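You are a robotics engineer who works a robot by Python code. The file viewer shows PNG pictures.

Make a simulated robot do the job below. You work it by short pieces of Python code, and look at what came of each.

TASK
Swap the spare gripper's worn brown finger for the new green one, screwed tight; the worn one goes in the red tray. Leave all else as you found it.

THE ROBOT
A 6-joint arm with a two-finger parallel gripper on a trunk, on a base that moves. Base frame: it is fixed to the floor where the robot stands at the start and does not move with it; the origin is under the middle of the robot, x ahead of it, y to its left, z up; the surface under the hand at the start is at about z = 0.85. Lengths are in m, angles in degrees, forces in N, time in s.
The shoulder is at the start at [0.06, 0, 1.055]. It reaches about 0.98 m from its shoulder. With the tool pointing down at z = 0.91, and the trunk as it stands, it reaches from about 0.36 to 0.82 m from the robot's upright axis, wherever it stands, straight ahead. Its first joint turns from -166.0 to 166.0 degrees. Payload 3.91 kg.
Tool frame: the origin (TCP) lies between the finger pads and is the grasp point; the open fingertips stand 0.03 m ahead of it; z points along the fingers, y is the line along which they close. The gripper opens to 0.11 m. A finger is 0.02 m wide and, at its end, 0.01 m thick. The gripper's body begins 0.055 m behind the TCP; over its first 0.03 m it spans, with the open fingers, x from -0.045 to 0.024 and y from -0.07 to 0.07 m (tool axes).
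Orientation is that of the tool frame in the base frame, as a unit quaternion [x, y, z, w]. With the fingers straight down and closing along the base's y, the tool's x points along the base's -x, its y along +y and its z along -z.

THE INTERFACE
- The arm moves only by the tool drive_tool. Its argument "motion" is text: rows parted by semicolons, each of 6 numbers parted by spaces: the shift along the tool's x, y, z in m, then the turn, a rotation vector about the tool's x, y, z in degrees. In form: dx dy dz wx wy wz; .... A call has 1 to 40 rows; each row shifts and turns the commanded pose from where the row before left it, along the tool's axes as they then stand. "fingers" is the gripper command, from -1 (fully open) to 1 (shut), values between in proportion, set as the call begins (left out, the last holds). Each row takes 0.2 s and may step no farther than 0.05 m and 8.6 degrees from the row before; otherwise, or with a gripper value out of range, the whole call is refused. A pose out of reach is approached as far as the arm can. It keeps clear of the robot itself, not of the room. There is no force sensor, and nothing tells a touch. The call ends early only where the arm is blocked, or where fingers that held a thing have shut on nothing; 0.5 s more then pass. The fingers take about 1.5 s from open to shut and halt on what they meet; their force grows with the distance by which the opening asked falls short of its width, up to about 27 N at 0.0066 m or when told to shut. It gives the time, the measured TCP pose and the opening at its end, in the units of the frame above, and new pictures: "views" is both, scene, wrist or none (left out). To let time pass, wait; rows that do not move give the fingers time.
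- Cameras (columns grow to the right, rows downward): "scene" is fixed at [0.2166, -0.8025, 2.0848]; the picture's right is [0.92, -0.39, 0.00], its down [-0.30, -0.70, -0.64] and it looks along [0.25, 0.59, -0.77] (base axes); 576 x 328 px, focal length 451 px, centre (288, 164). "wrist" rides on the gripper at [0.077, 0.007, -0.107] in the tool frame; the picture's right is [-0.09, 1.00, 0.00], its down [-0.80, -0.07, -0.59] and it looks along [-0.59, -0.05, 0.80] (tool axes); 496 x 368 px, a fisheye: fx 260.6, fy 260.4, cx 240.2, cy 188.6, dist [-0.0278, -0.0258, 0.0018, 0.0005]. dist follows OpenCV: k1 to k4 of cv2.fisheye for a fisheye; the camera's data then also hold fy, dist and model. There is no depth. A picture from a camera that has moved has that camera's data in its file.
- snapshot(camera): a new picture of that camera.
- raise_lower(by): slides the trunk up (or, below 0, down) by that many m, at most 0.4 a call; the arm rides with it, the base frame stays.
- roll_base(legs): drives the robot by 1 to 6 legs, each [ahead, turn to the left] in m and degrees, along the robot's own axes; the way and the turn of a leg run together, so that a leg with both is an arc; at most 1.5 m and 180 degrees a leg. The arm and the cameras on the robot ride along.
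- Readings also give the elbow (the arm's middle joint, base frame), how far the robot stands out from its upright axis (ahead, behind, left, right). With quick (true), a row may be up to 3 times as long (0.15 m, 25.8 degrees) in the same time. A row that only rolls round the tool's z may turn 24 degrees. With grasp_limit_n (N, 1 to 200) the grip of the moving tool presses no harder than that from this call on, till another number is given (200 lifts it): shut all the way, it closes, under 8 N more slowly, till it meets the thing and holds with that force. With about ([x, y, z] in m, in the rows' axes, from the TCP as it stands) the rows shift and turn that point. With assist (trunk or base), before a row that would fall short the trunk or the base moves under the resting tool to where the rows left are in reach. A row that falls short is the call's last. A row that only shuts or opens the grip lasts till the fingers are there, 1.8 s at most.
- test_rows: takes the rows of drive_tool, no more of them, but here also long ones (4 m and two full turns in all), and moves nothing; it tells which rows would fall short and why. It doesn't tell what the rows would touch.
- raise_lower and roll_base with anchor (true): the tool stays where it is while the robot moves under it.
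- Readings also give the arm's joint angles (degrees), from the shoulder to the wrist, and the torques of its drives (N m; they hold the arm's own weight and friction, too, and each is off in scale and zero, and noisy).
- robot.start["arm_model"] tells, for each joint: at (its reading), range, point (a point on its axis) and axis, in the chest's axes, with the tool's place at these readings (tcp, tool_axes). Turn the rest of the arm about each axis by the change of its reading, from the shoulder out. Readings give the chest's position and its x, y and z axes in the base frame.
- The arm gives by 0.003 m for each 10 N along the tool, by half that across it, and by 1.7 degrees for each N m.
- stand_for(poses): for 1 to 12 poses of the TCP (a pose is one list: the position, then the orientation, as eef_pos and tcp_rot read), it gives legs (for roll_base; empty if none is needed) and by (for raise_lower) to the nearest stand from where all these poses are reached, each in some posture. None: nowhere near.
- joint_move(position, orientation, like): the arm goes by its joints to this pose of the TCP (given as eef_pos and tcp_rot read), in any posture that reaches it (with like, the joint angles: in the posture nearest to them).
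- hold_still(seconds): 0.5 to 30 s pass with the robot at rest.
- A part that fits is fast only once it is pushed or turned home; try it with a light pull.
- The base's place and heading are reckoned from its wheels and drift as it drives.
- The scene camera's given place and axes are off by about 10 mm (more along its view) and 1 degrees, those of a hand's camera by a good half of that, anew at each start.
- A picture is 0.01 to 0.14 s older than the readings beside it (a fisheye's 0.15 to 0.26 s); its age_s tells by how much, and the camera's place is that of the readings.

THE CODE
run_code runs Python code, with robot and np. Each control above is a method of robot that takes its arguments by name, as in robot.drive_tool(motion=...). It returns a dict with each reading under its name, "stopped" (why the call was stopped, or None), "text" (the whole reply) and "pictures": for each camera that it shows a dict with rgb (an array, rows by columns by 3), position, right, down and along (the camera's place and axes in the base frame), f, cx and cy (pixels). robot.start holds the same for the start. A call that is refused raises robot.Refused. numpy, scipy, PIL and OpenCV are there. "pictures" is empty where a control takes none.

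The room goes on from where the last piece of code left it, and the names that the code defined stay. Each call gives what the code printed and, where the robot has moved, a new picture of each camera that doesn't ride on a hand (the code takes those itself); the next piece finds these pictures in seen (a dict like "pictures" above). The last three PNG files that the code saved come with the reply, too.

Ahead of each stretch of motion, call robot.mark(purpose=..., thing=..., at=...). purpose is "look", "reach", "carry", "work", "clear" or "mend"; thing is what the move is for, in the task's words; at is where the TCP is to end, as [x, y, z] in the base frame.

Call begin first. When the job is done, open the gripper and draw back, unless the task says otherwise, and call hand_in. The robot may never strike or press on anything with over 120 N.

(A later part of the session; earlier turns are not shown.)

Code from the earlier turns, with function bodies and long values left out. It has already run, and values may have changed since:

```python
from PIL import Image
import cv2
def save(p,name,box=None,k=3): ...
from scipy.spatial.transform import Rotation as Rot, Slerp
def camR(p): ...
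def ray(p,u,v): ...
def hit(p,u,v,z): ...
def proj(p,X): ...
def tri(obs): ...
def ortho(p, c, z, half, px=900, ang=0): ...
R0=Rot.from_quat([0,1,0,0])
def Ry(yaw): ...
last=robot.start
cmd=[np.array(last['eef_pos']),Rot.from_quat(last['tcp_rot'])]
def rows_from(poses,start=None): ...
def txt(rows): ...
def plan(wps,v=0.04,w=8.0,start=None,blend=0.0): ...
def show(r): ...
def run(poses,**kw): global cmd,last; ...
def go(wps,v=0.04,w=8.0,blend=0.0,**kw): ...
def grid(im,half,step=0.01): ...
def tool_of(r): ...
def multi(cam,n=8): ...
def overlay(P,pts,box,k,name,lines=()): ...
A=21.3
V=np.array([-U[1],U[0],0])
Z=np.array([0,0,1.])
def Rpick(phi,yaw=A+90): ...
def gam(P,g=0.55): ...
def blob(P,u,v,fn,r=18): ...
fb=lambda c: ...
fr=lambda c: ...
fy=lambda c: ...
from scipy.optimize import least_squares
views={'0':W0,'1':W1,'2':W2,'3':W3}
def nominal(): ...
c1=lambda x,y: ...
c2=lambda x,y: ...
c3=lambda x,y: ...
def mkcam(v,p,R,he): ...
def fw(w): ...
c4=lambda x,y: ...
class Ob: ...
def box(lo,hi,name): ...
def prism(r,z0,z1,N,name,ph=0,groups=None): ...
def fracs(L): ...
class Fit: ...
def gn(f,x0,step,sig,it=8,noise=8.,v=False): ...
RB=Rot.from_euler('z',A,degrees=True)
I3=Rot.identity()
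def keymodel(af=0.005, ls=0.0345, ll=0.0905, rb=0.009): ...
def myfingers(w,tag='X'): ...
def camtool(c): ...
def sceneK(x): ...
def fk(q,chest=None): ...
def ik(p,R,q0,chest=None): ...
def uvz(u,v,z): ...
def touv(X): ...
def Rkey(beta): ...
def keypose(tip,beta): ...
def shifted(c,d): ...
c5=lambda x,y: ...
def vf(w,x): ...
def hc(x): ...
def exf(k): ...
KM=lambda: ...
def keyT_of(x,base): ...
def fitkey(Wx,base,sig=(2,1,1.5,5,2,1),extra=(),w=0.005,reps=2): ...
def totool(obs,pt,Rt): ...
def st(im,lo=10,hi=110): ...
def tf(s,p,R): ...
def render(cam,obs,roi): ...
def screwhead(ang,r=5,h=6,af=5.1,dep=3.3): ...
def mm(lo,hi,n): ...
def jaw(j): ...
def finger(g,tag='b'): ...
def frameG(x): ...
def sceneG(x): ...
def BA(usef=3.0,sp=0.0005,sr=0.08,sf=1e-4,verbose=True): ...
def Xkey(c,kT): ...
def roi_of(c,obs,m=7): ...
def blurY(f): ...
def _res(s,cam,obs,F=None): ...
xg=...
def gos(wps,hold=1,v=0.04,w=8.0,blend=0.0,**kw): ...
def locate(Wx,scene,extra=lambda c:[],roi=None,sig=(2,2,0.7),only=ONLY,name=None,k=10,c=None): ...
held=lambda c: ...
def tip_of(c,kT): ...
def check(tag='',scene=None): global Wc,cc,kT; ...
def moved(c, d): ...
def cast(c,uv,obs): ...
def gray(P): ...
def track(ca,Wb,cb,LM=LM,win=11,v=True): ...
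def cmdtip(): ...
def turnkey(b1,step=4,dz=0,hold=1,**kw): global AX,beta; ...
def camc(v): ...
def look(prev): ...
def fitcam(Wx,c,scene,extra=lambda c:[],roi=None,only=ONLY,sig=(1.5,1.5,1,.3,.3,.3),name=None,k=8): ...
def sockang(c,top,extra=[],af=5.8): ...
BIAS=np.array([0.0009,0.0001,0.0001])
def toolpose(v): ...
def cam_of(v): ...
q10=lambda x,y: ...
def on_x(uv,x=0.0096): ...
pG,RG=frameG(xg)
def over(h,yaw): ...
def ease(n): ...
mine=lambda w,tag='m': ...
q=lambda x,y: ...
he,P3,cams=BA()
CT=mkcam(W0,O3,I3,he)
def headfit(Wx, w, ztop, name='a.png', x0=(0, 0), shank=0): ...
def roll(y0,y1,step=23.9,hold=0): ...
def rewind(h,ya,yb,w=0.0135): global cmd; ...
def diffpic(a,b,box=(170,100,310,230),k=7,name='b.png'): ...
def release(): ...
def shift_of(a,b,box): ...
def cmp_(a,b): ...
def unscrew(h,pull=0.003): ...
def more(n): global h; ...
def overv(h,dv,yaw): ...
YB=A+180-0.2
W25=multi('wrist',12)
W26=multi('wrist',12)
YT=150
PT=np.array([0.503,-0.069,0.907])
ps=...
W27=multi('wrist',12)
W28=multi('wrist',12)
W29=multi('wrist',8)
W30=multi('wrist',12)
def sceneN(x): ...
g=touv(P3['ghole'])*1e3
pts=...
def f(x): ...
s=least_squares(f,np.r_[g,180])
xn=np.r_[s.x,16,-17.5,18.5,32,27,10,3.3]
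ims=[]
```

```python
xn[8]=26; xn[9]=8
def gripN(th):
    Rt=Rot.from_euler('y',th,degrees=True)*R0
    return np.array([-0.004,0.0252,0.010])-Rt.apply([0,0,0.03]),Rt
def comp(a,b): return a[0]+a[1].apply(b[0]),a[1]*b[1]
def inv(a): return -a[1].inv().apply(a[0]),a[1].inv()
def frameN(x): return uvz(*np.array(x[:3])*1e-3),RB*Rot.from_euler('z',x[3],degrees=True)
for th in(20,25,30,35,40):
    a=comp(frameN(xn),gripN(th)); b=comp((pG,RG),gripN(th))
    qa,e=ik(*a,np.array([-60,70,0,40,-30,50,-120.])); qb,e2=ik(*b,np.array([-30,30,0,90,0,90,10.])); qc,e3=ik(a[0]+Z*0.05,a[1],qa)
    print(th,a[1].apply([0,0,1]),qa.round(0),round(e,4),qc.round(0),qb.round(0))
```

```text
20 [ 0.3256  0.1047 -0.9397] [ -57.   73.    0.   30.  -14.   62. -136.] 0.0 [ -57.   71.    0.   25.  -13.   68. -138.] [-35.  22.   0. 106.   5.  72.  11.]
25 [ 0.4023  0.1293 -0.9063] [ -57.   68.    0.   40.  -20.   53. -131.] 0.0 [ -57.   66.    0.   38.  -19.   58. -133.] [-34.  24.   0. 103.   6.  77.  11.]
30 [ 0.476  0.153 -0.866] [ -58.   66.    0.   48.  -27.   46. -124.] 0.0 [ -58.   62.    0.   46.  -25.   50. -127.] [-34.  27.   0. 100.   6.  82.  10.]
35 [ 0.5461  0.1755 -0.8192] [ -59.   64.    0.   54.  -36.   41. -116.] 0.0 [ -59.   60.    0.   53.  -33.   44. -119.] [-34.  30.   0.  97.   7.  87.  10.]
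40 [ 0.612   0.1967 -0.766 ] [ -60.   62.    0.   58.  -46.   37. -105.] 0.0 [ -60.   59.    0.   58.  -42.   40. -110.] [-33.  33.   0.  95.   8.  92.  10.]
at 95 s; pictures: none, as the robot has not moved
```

```python
gN=gripN(30); pN,RNn=comp(frameN(xn),gN)
robot.mark(purpose='reach',thing='new green finger',at=pN.tolist())
ps=plan([(PT+Z*0.07,Ry(YT)),(uvz(0.45,-0.08,1.075),Ry(172)),(uvz(0.455,0.075,1.085),Ry(188))],v=0.045,w=8,blend=0.6)
pre=(pN-RNn.apply([0,0,0.02])+Z*0.025-BIAS,RNn)
ps2=plan([(uvz(0.60,0.33,1.05),Slerp([0,1],Rot.concatenate([Ry(188),RNn]))(0.6)),pre],v=0.045,start=ps[-1],blend=1.0)
print(robot.test_rows(motion=txt(rows_from(ps+ps2)))['text'])
run(ps); W31=multi('wrist',12)
run(ps2+[pre],fingers=fw(0.023)); W32=multi('wrist',16)
save(W31,'a.png',(150,60,300,190),8); save(W32,'b.png',None,2.5)
c=cam_of(W32); F=Fit(W32,c,sceneN(xn)); F.res(c,sceneN(xn)); Image.fromarray(F.pic(12)).save('c.png'); print(F.roi)
```

```text
every row is in reach
t 98.0 pos [0.396, 0.2364, 1.0847] ypr [-172.09   -0.02    0.23] w 0.0188 stop None 
  err mm [-0.7  1.2 -0.3] deg [-0.23 -0.02 -0.09] q [-35.1, 5.5, 0.0, 115.8, -0.2, 58.8, -152.8] tq [1.0, -10.51, -0.53, -9.94, 0.09, 0.02, -0.08]
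t 101.0 pos [0.5321, 0.6523, 0.9416] ypr [-162.09   30.02    0.16] w 0.0228 stop None 
  err mm [ 0.2 -0.7  1.3] deg [-0.12 -0.06  0.02] q [-59.0, 60.7, 0.0, 50.8, -26.3, 48.3, -124.8] tq [0.65, -26.23, -0.78, -10.47, -0.39, -0.48, 0.04]
(181, 123, 256, 183)
at 101 s; pictures: scene, a.png, b.png, c.png
```

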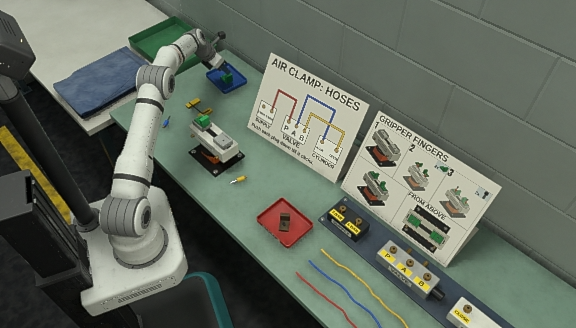

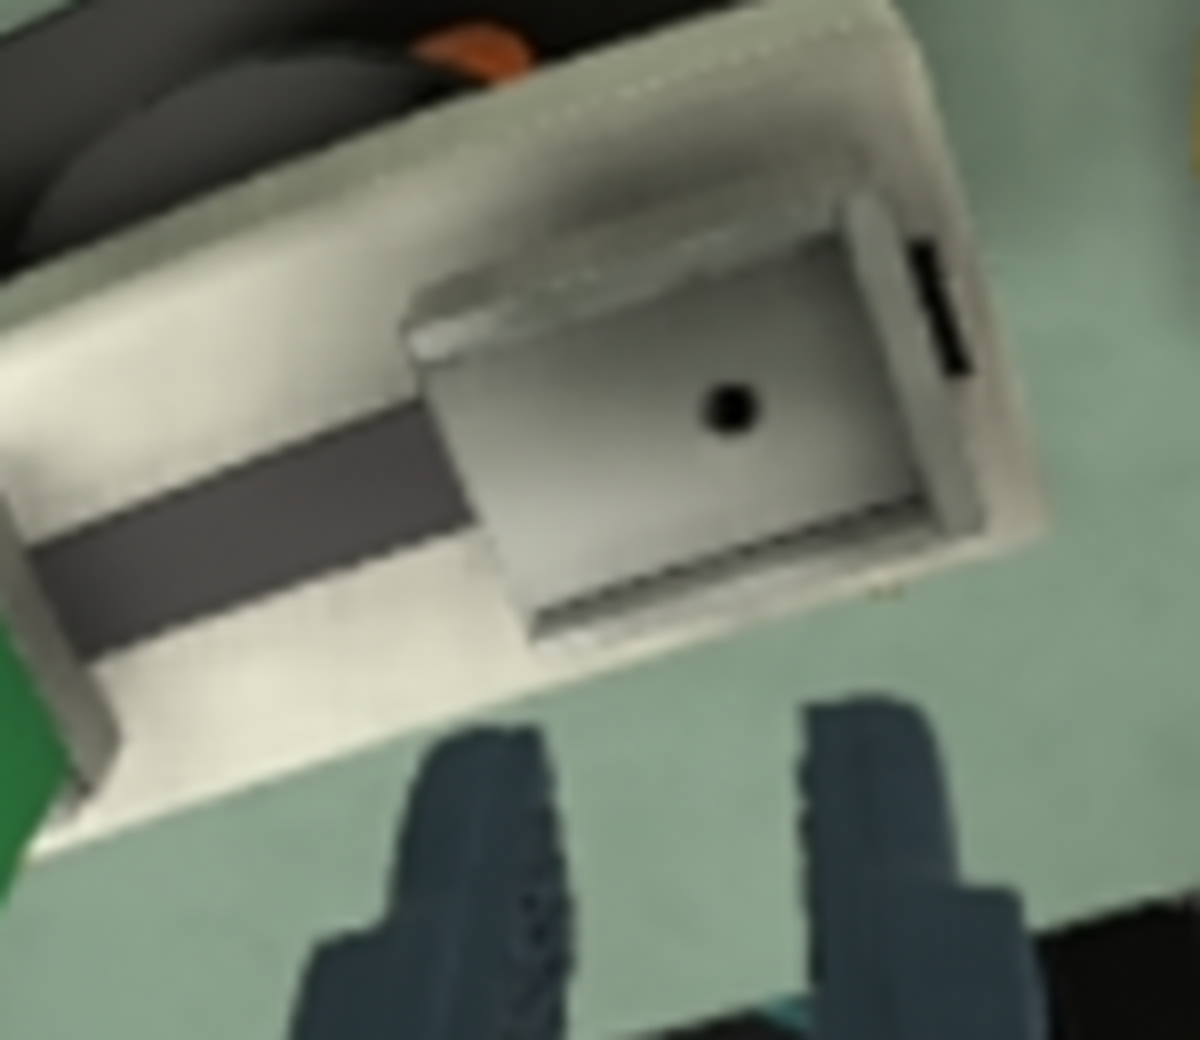

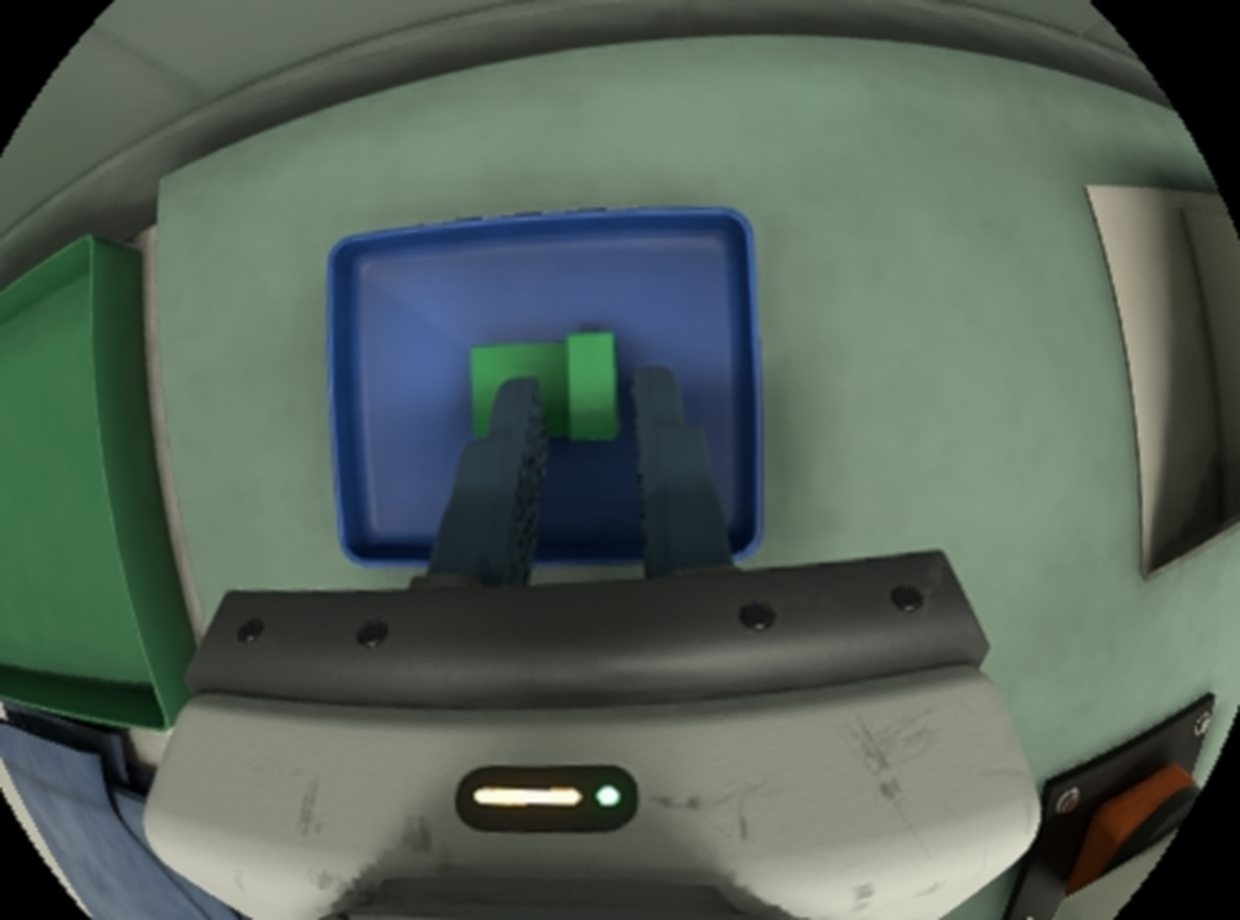

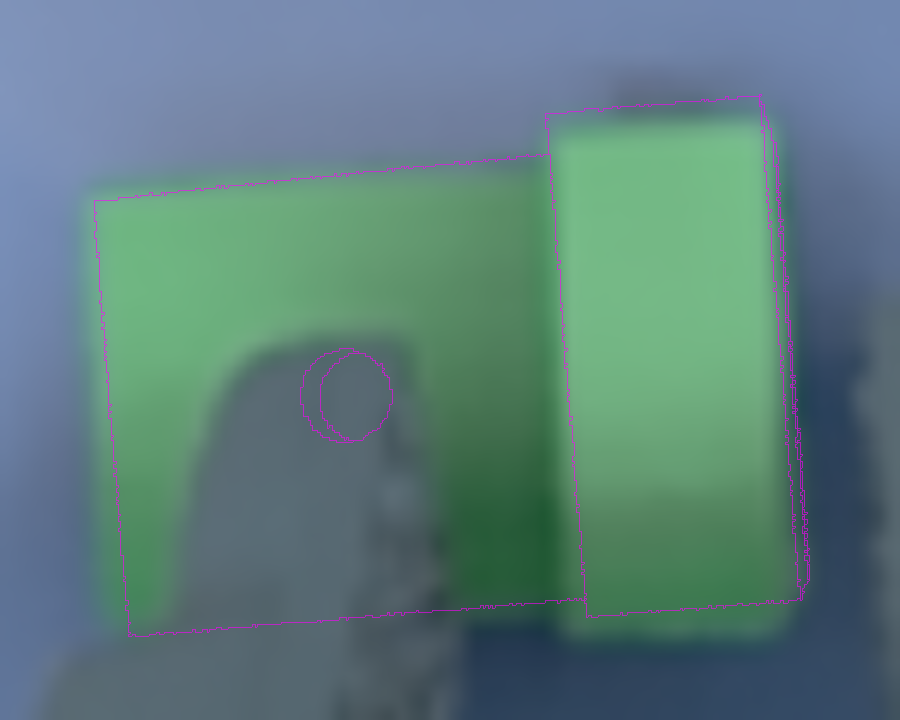

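```python
q=lambda x,y:(181+x/12,123+y/12); cams['32']=cam_of(W32)
L=[([-16,-17.5,0],q(85,190)),([16,-17.5,0],q(100,635)),([-16,18.5,26],q(555,125)),([-16,32,26],q(770,116)),([16,32,26],q(785,640)),([16,18.5,26],q(567,648))]
s=least_squares(lambda x:np.r_[np.concatenate([proj(cams['32'],comp(frameN(x),(np.array(X)*1e-3,I3))[0])-uv for X,uv in L]),(x[2]-861.5)/2],xn[:4]); print(s.x,s.fun.round(1))
xn[:4]=s.x; c=cams['32']
for rep in range(2):
    F=Fit(W32,c,sceneN(xn)+mine(0.023,'X')(c),cell=14,wc=1.0)
    xn,sd,rm=gn(lambda x:F.res(c,sceneN(x)),xn,0.25,[1,1,.1,2,.3,.05,.3,.3,.1,.01,.01],it=5); print(xn,rm)
pN,RNn=comp(frameN(xn),gN)
gos([(pN+Z*0.018-RNn.apply([0,0,0.008])-BIAS,RNn),(pN-BIAS,RNn)],v=0.013)
W33=multi('wrist',12); c=cam_of(W33); F=Fit(W33,c,sceneN(xn),roi=(160,120,290,215)); F.res(c,sceneN(xn)); Image.fromarray(F.pic(9)).save('c.png')
```

```text
[755.7146 439.239  863.7216 173.6101] [ 0.7  0.2  0.6 -0.3 -0.4  0.5 -0.3  0.6 -0.3 -0.4 -0.1 -0.6  1.1]
[755.873  439.5282 863.7236 173.6557  15.9246 -17.5305  18.9649  32.2873
  25.9484   8.       3.3   ] 4.0801461511540715
[755.9243 439.5574 863.6829 173.5926  15.9164 -17.545   19.0044  32.3426
  25.9204   8.0003   3.3   ] 4.048911794619302
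t 102.5 pos [0.5403, 0.6571, 0.8991] ypr [-164.8    29.88    0.37] w 0.0228 stop None 
  err mm [ 0.7  0.3 -0.5] deg [-0.34  0.03  0.12] q [-58.8, 66.1, 0.0, 46.3, -27.5, 48.6, -121.3] tq [1.03, -26.43, -0.82, -10.67, -0.26, -0.29, -0.12]
at 103 s; pictures: scene, c.png
```

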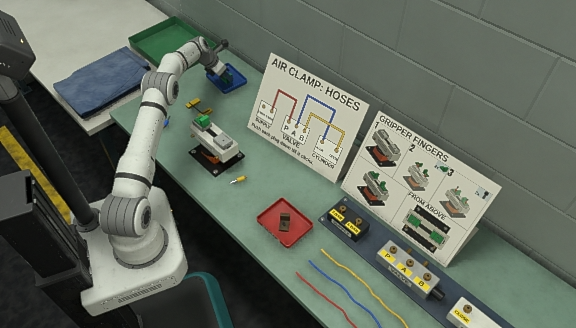

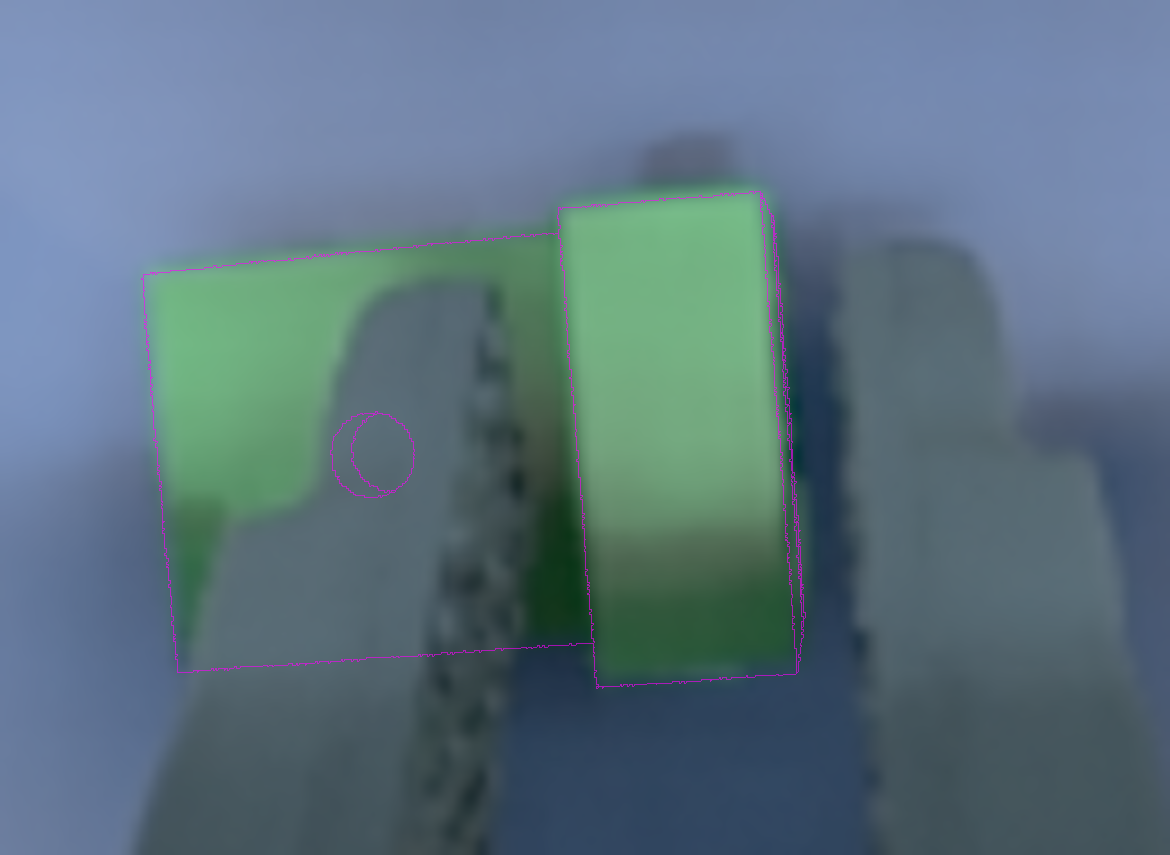

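```python
run([tuple(cmd)],fingers=1); W34=multi('wrist',12)
pP,RP=comp((pG,RG),gN)
robot.mark(purpose='carry',thing='new green finger',at=pP.tolist())
sl=Slerp([0,1],Rot.concatenate([RNn,RP]))
ps=plan([(cmd[0]+Z*0.04,RNn),(uvz(0.63,0.35,1.03),sl(0.3)),(uvz(0.53,0.19,1.10),sl(0.7)),(pP+Z*0.055-BIAS,sl(0.97)),(pP+Z*0.014-BIAS,RP)],v=0.035,w=8.4,blend=1.0)
t=robot.test_rows(motion=txt(rows_from(ps)))['text']; print(t,len(ps))
if 0.011<last['gripper_width']<0.015 and t.startswith('every'):
    run(ps+[ps[-1]]); W35=multi('wrist',16); c=cam_of(W35)
    def heldN(c,g=None): 
        x=xn.copy(); x[:4]=[0,0,0,-A]; return [b.tf(*comp(camtool(c),inv(g or gN))) for b in sceneN(x)]
    def jawS(): return [b.tf(pG,RG) for b in jaw(np.r_[xg[14:21],-8])]
    F=Fit(W35,c,jawS(),roi=(150,110,290,220)); F.res(c,jawS()+heldN(c)); Image.fromarray(F.pic(9)).save('c.png'); save(W35,'b.png',None,2.5)
```

```text
t 103.3 pos [0.5418, 0.6566, 0.8995] ypr [-164.8    29.88    0.37] w 0.0129 stop None 
  err mm [ 2.2 -0.2 -0.1] deg [-0.34  0.03  0.12] q [-58.8, 66.1, 0.0, 46.2, -27.5, 48.7, -121.4] tq [0.47, -26.96, -0.83, -10.82, -0.33, -0.34, -0.1]
every row is in reach 24
t 108.8 pos [0.4068, 0.2611, 1.0385] ypr [21.25 30.19  0.  ] w 0.0129 stop None 
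  err mm [1.2 1.  2.2] deg [-0.07  0.18  0.18] q [-33.9, 26.0, 0.0, 99.3, 6.4, 84.1, 10.4] tq [0.26, -16.47, -0.75, -9.16, 0.15, 0.77, 0.01]
at 109 s; pictures: scene, c.png, b.png
```

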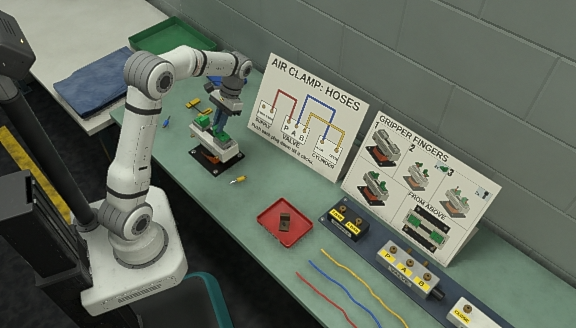

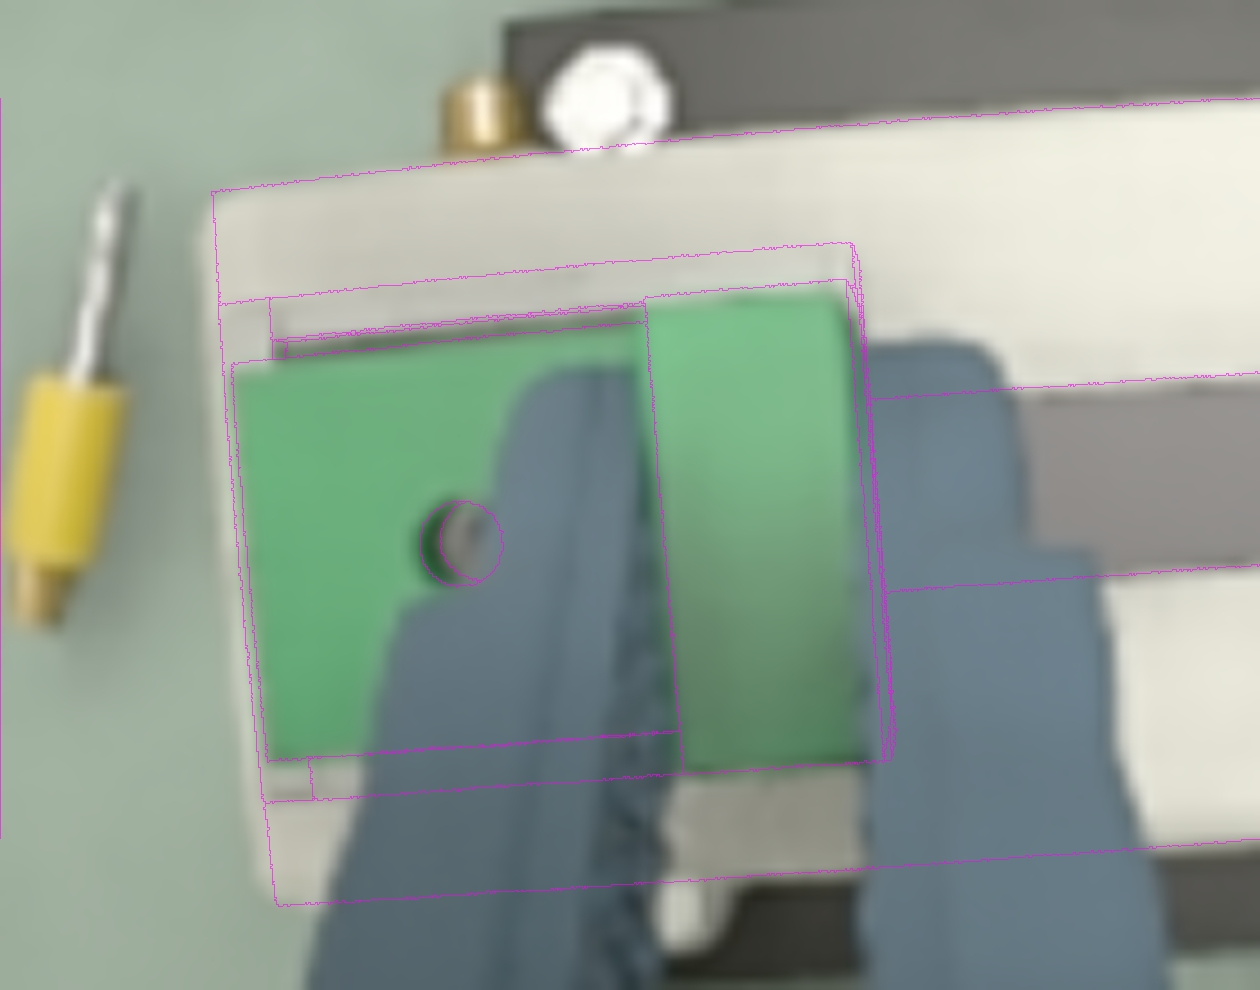

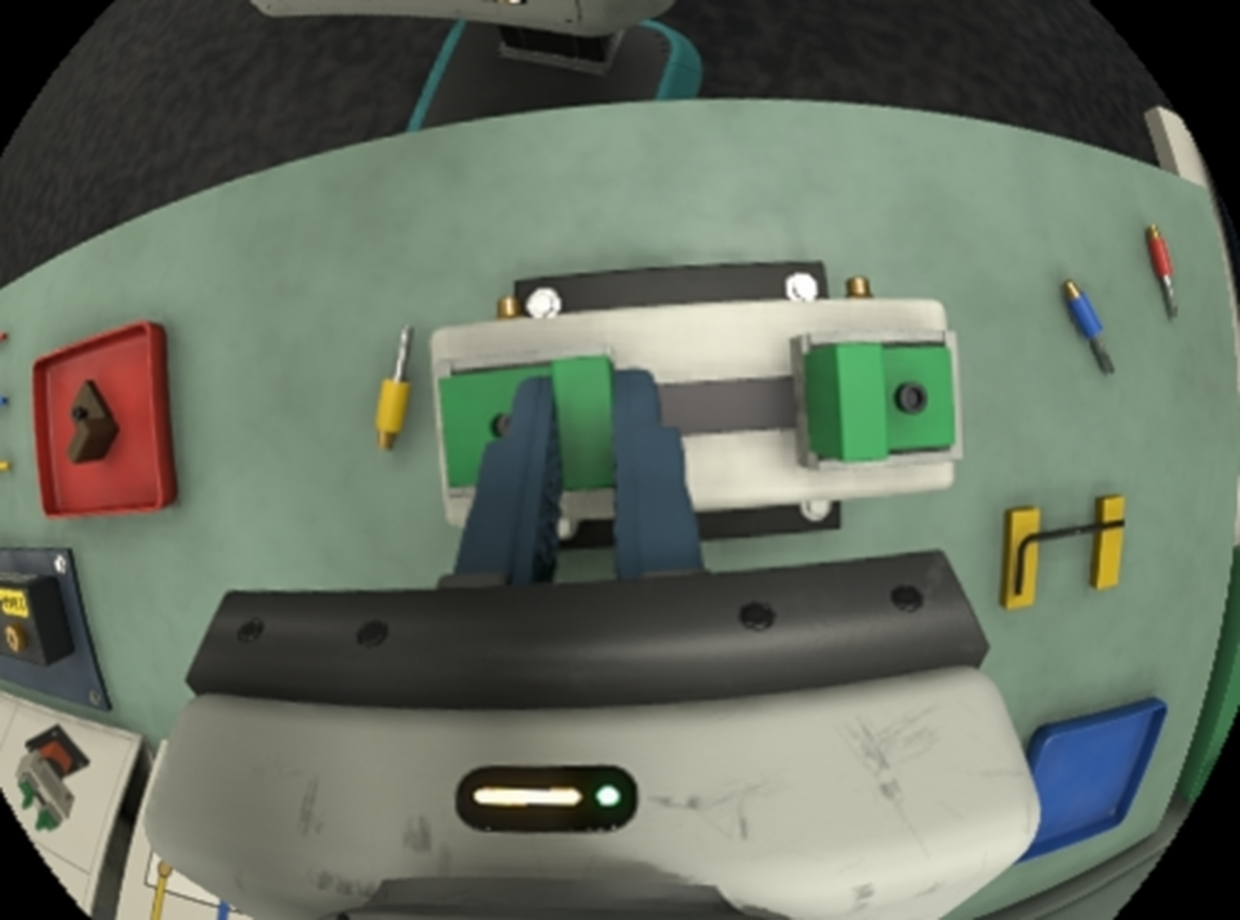

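```python
def gfit(x): return comp((np.array(x[:3])*1e-3,Rot.from_euler('z',x[3],degrees=True)),gN)
res_=[]
for Wx,ex in((W34,[]),(W35,jawS())):
    c=cam_of(Wx); x=np.zeros(4)
    for rep in range(2):
        F=Fit(Wx,c,ex+heldN(c,gfit(x))+mine(0.013,'X')(c),roi=(165,130,260,210),only=('g',),cell=16,wc=1.0)
        x,sd,rm=gn(lambda x:F.res(c,ex+heldN(c,gfit(x))),x,0.25,[1,1,.3,.3],it=6)
    print(x,rm); res_.append(x)
gN2=gfit(np.mean(res_,0)*[1,1,0,1]); pP,RP=comp((pG,RG),gN2)
d=pP-BIAS+V*0.0001
run([(d+Z*z,RP) for z in(0.010,0.006,0.003,0.001,0.001)])
W36=multi('wrist',16); c=cam_of(W36); F=Fit(W36,c,jawS(),roi=(150,110,290,220)); F.res(c,jawS()+heldN(c,gN2)); Image.fromarray(F.pic(9)).save('c.png'); save(gam(W36),'b.png',(165,135,235,205),16)
```

```text
[-0.5056  0.2978  0.5276  0.181 ] 4.435946692277
[-0.4654  0.0998 -0.5057  0.0778] 4.455615567051022
t 109.9 pos [0.4059, 0.2618, 1.024] ypr [21.25 30.19  0.  ] w 0.0129 stop None 
  err mm [0.9 1.6 0.7] deg [-0.07  0.18  0.05] q [-34.0, 27.0, 0.0, 100.2, 6.5, 82.4, 10.2] tq [1.0, -16.59, -0.64, -8.69, 0.19, 0.55, -0.02]
at 110 s; pictures: scene, c.png, b.png
```

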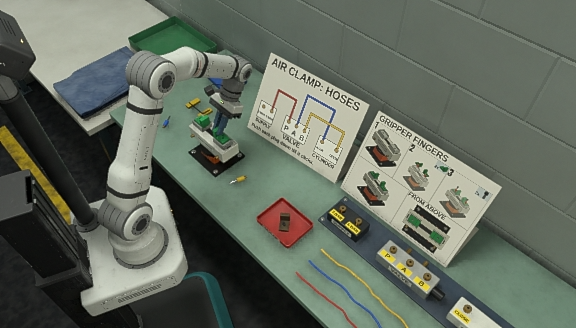

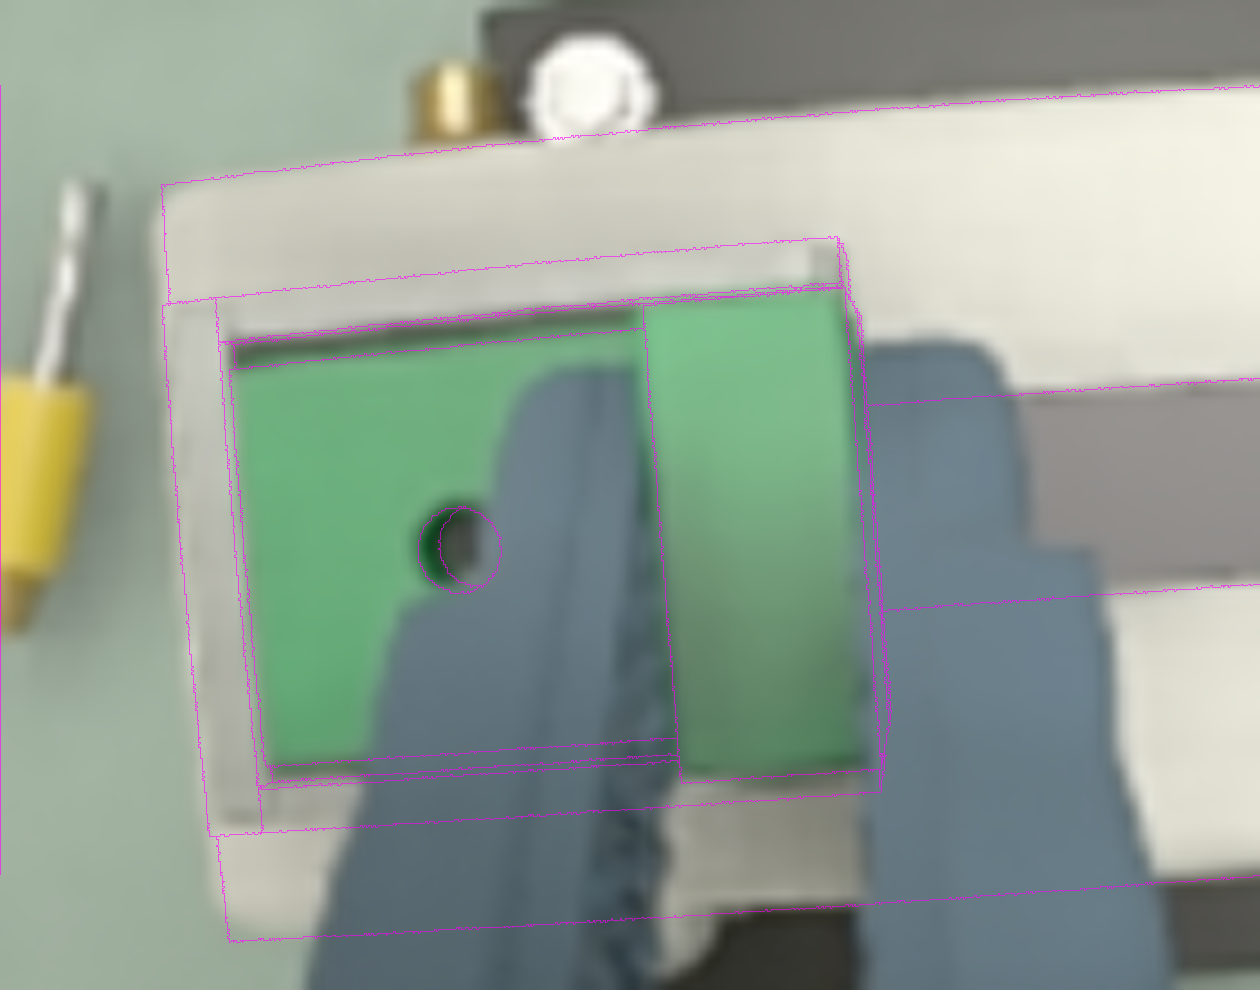

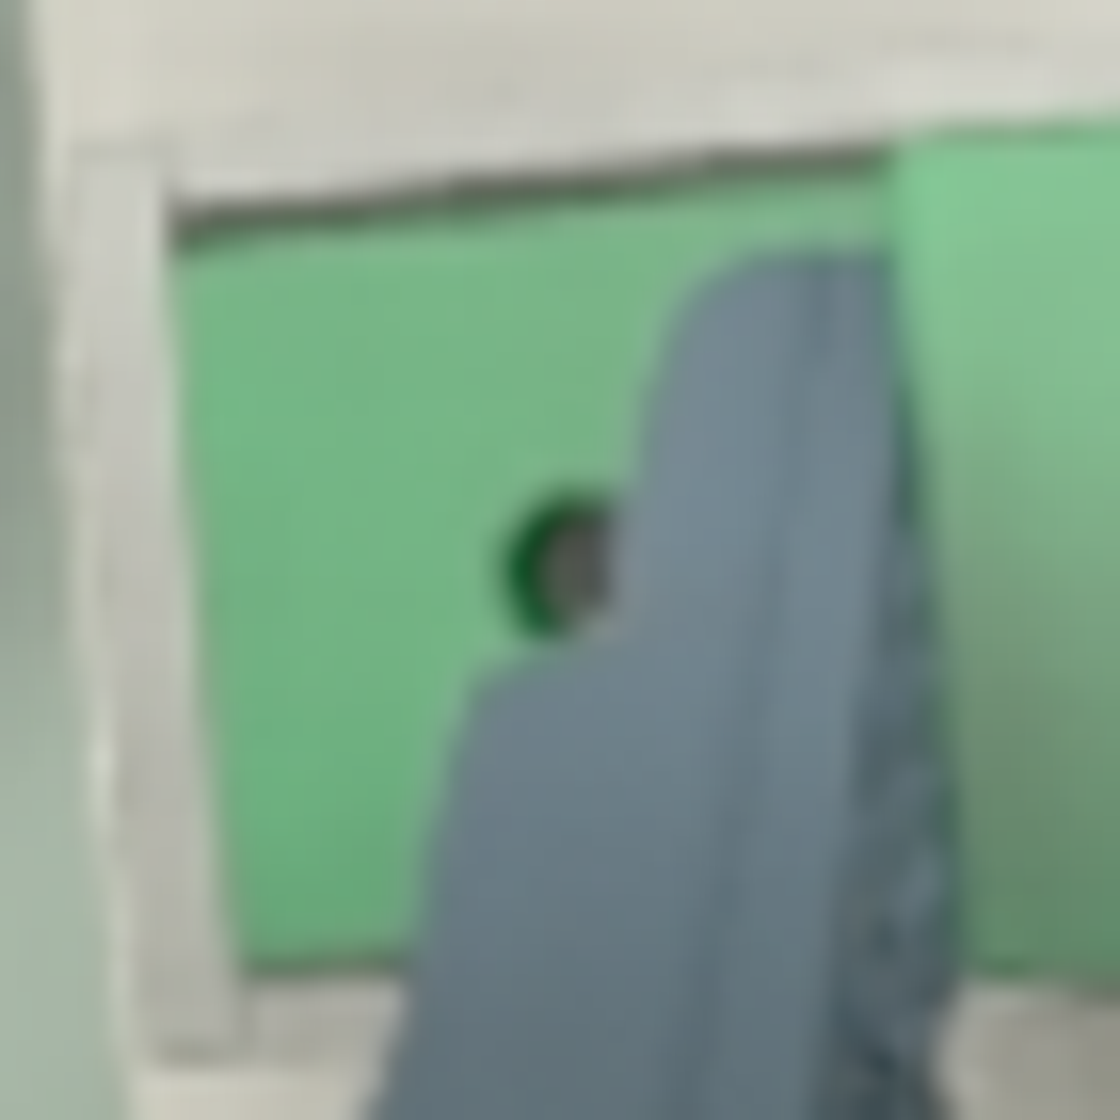

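```python
run([(d+Z*z,RP) for z in(-0.001,-0.003,-0.003)]); W37=multi('wrist',12)
diffpic(W36,W37,(150,110,290,220),8); save(gam(W37),'a.png',(165,135,235,205),12)
```

```text
t 110.6 pos [0.4059, 0.2617, 1.0238] ypr [21.24 30.08 -0.02] w 0.0129 stop None 
  err mm [0.9 1.5 4.5] deg [-0.05  0.07  0.06] q [-34.0, 27.1, 0.0, 100.1, 6.5, 82.3, 10.3] tq [0.76, -12.79, -0.97, -7.24, 0.03, -0.4, -0.03]
at 111 s; pictures: scene, b.png, a.png
```

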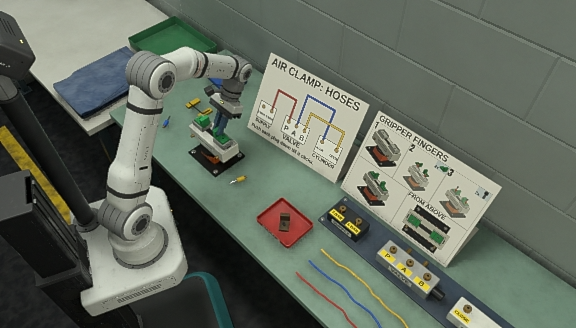

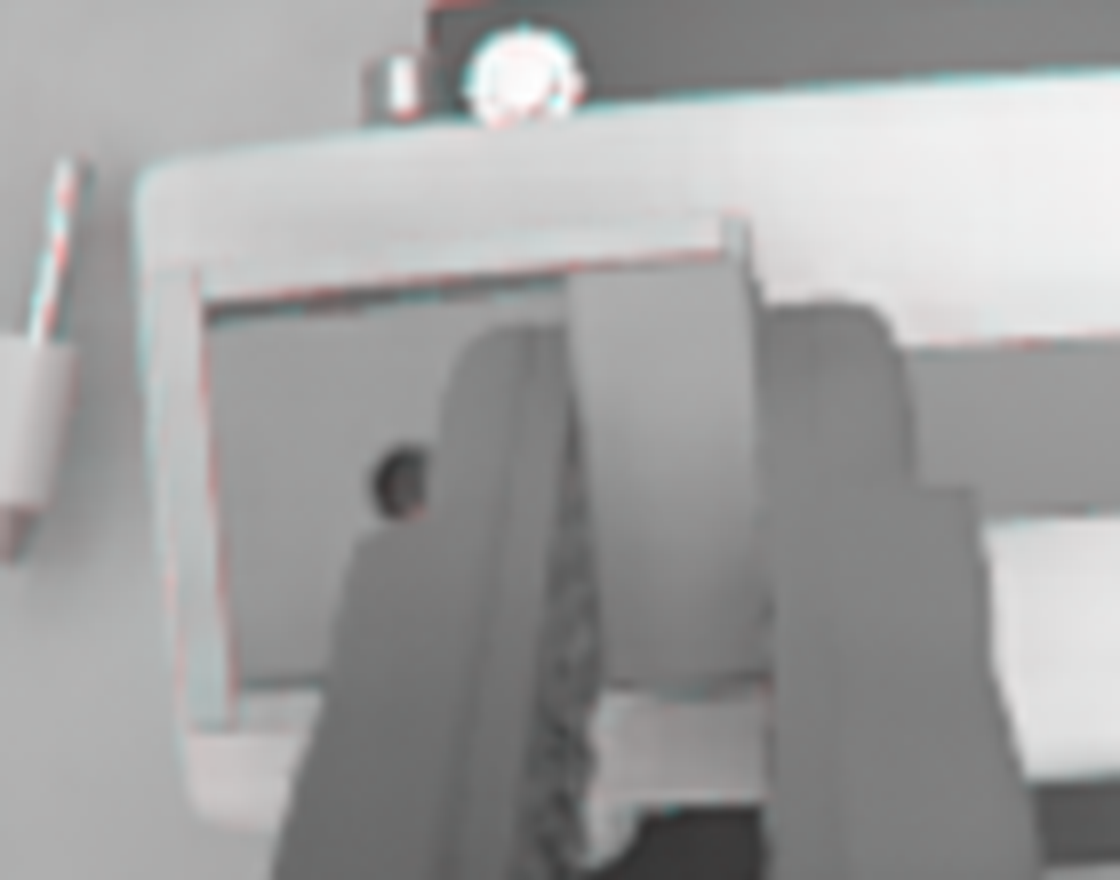

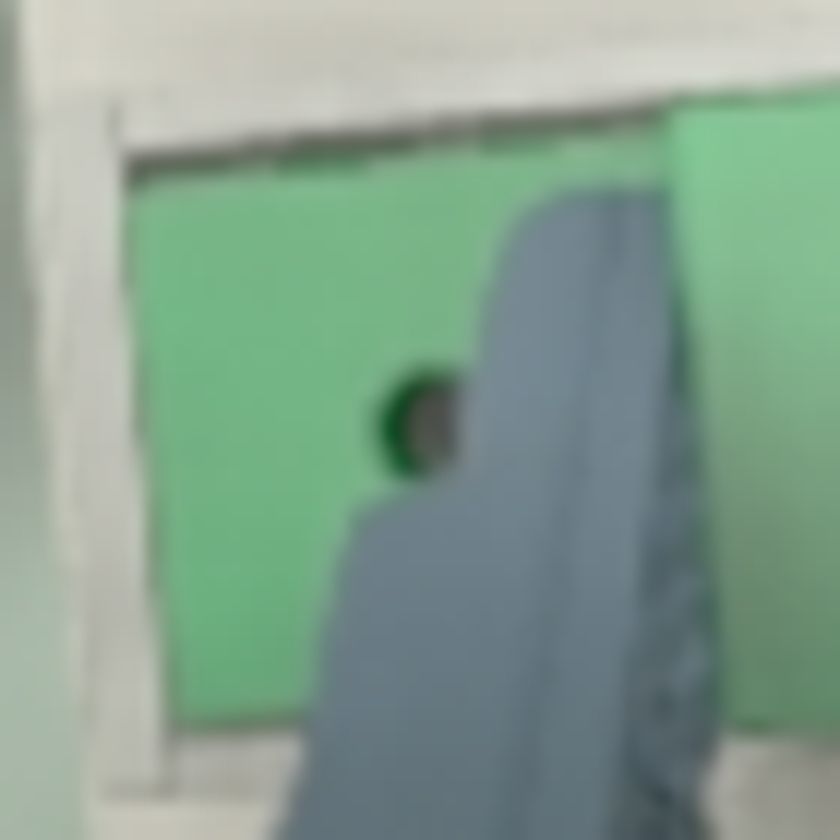

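```python
robot.mark(purpose='clear',thing='new green finger',at=(pP+Z*0.04-V*0.03).tolist())
run([(d+Z*0.0008,RP)]); run([(d+Z*0.0008,RP)],fingers=fw(0.019))
gos([(d+Z*0.03,RP),(d+Z*0.04-V*0.028,RP)],v=0.016,blend=0.3)
W38=multi('wrist',16); c=cam_of(W38); xs=xn.copy(); xs[:4]=xg[:4]
F=Fit(W38,c,jawS(),roi=(190,120,300,205)); F.res(c,jawS()+sceneN(xs)); Image.fromarray(F.pic(11)).save('c.png'); save(gam(W38),'b.png',(190,120,300,205),11)
```

```text
t 111.0 pos [0.406, 0.2618, 1.0238] ypr [21.15 30.07  0.07] w 0.0129 stop None 
  err mm [1.  1.6 0.7] deg [ 0.03  0.09 -0.08] q [-34.0, 27.0, 0.0, 100.1, 6.5, 82.4, 10.3] tq [0.64, -16.28, -0.93, -8.37, 0.19, 0.33, -0.05]
t 111.8 pos [0.4061, 0.2618, 1.0236] ypr [21.15 30.07  0.07] w 0.0191 stop None 
  err mm [1.1 1.6 0.5] deg [ 0.03  0.09 -0.08] q [-34.0, 27.0, 0.0, 100.2, 6.5, 82.3, 10.2] tq [0.25, -16.57, -0.62, -8.28, 0.16, 0.56, -0.04]
t 113.3 pos [0.4147, 0.2357, 1.0626] ypr [21.15 30.07  0.07] w 0.0191 stop None 
  err mm [-0.4  1.5  0.3] deg [ 0.03  0.09 -0.08] q [-31.1, 23.5, 0.0, 98.9, 5.0, 87.3, 8.3] tq [0.19, -15.42, -0.6, -9.28, 0.1, 0.69, 0.04]
at 113 s; pictures: scene, c.png, b.png
```

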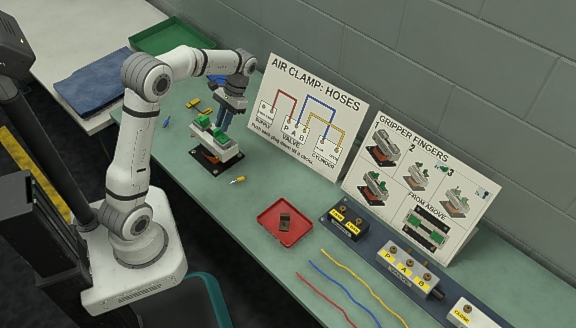

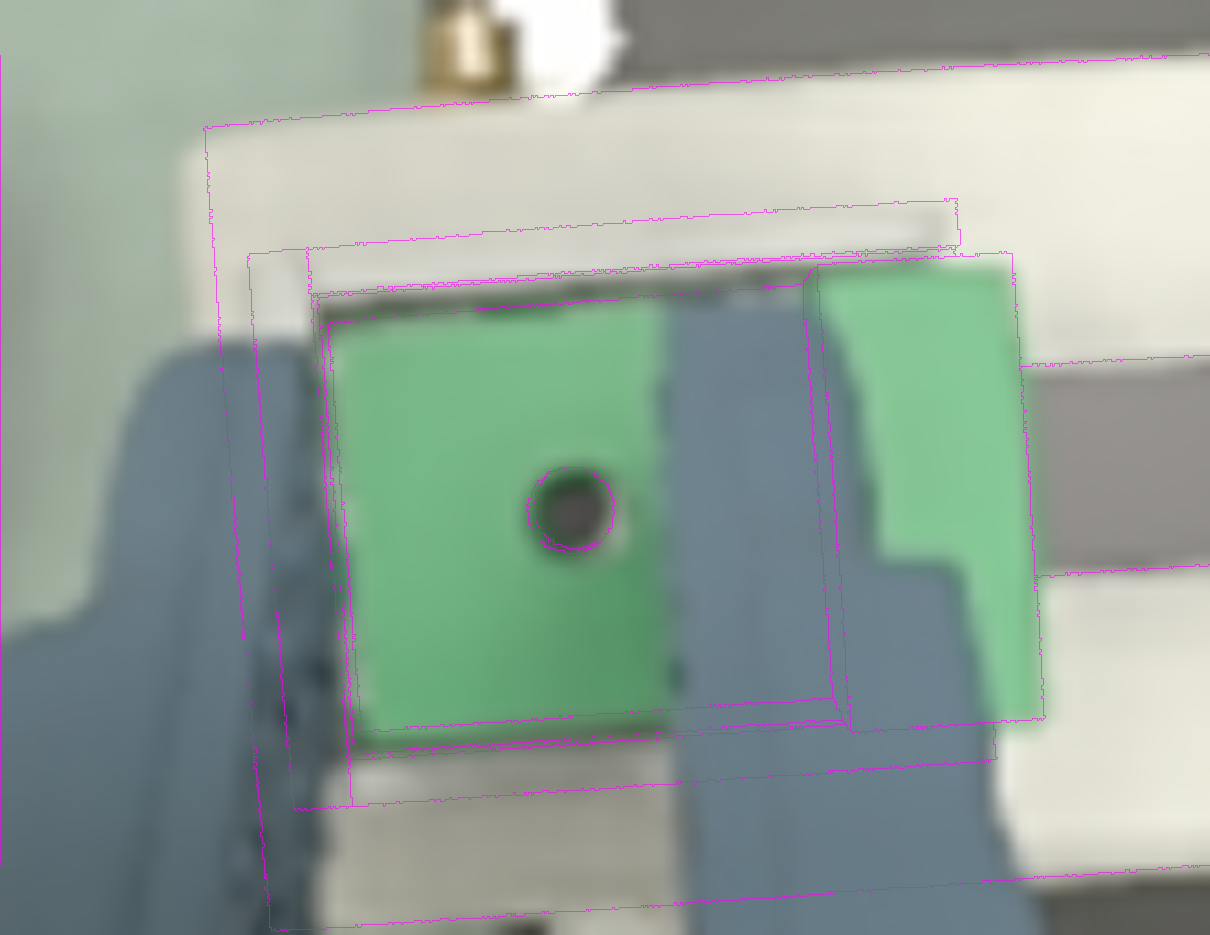

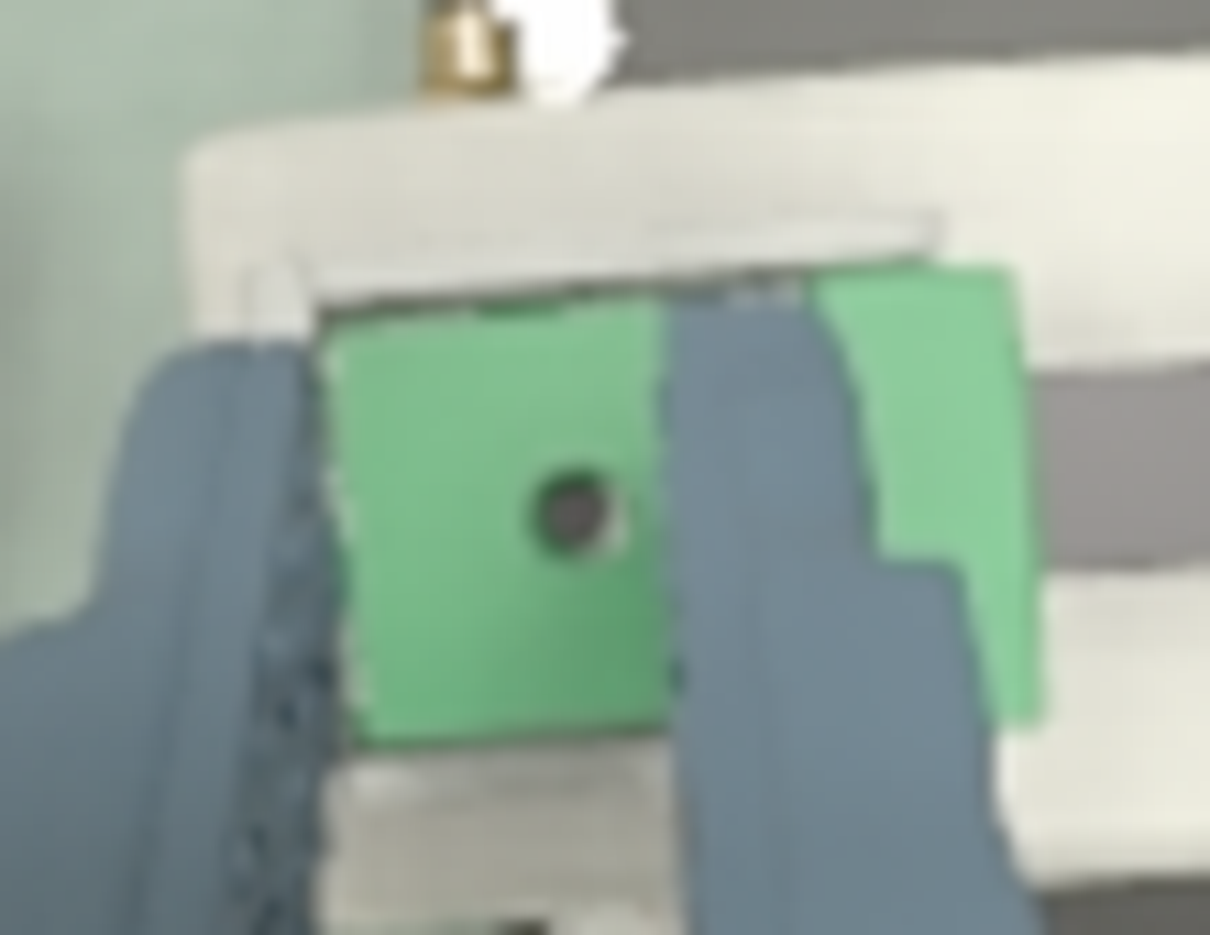

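```python
PS=PT+0.025*np.array([np.cos(np.radians(240)),np.sin(np.radians(240)),0]); PS[2]=0.8987; YS=75
robot.mark(purpose='reach',thing='screw',at=PS.tolist())
ps=plan([(uvz(0.45,-0.08,1.06),Slerp([0,1],Rot.concatenate([RP,Ry(YS)]))(0.45)),(PS+Z*0.10+V*0.02,Ry(YS)),(PS+Z*0.028,Ry(YS))],v=0.04,w=8,blend=0.7)
print(robot.test_rows(motion=txt(rows_from(ps)))['text'])
run(ps+[ps[-1]],fingers=fw(0.016)); W39=multi('wrist',16)
def ring(Wx,items,box_=(205,115,270,190),k=15,hi=110):
    im=Image.fromarray(st(Wx['rgb'],0,hi)).crop(box_); im=np.array(im.resize((im.width*k,im.height*k),Image.BICUBIC)); a=np.linspace(0,2*np.pi,32)
    for (x,y,z,r),col in zip(items,[(255,0,255),(0,255,255),(255,255,0),(255,255,255)]):
        for u,v in proj(CT,np.r_[np.c_[x+r*np.cos(a),y+r*np.sin(a),z+0*a],[[x,y,z]]]*1e-3): cv2.circle(im,(int((u-box_[0])*k),int((v-box_[1])*k)),2,col,-1)
    return im
Image.fromarray(ring(W39,[(0,0,51.5,5),(0,0,57.5,5),(0,0,65.5,3.3)])).save('a.png'); save(W39,'b.png',None,2)
```

```text
every row is in reach
t 116.1 pos [0.4918, -0.0913, 0.9287] ypr [74.72 -0.32  0.04] w 0.0157 stop None 
  err mm [ 1.3 -0.6  2. ] deg [ 0.32 -0.04 -0.27] q [11.9, 23.1, 0.0, 120.6, 0.3, 36.5, -86.9] tq [0.45, -14.68, -0.74, -7.26, 0.0, -0.1, -0.02]
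at 116 s; pictures: scene, a.png, b.png
```

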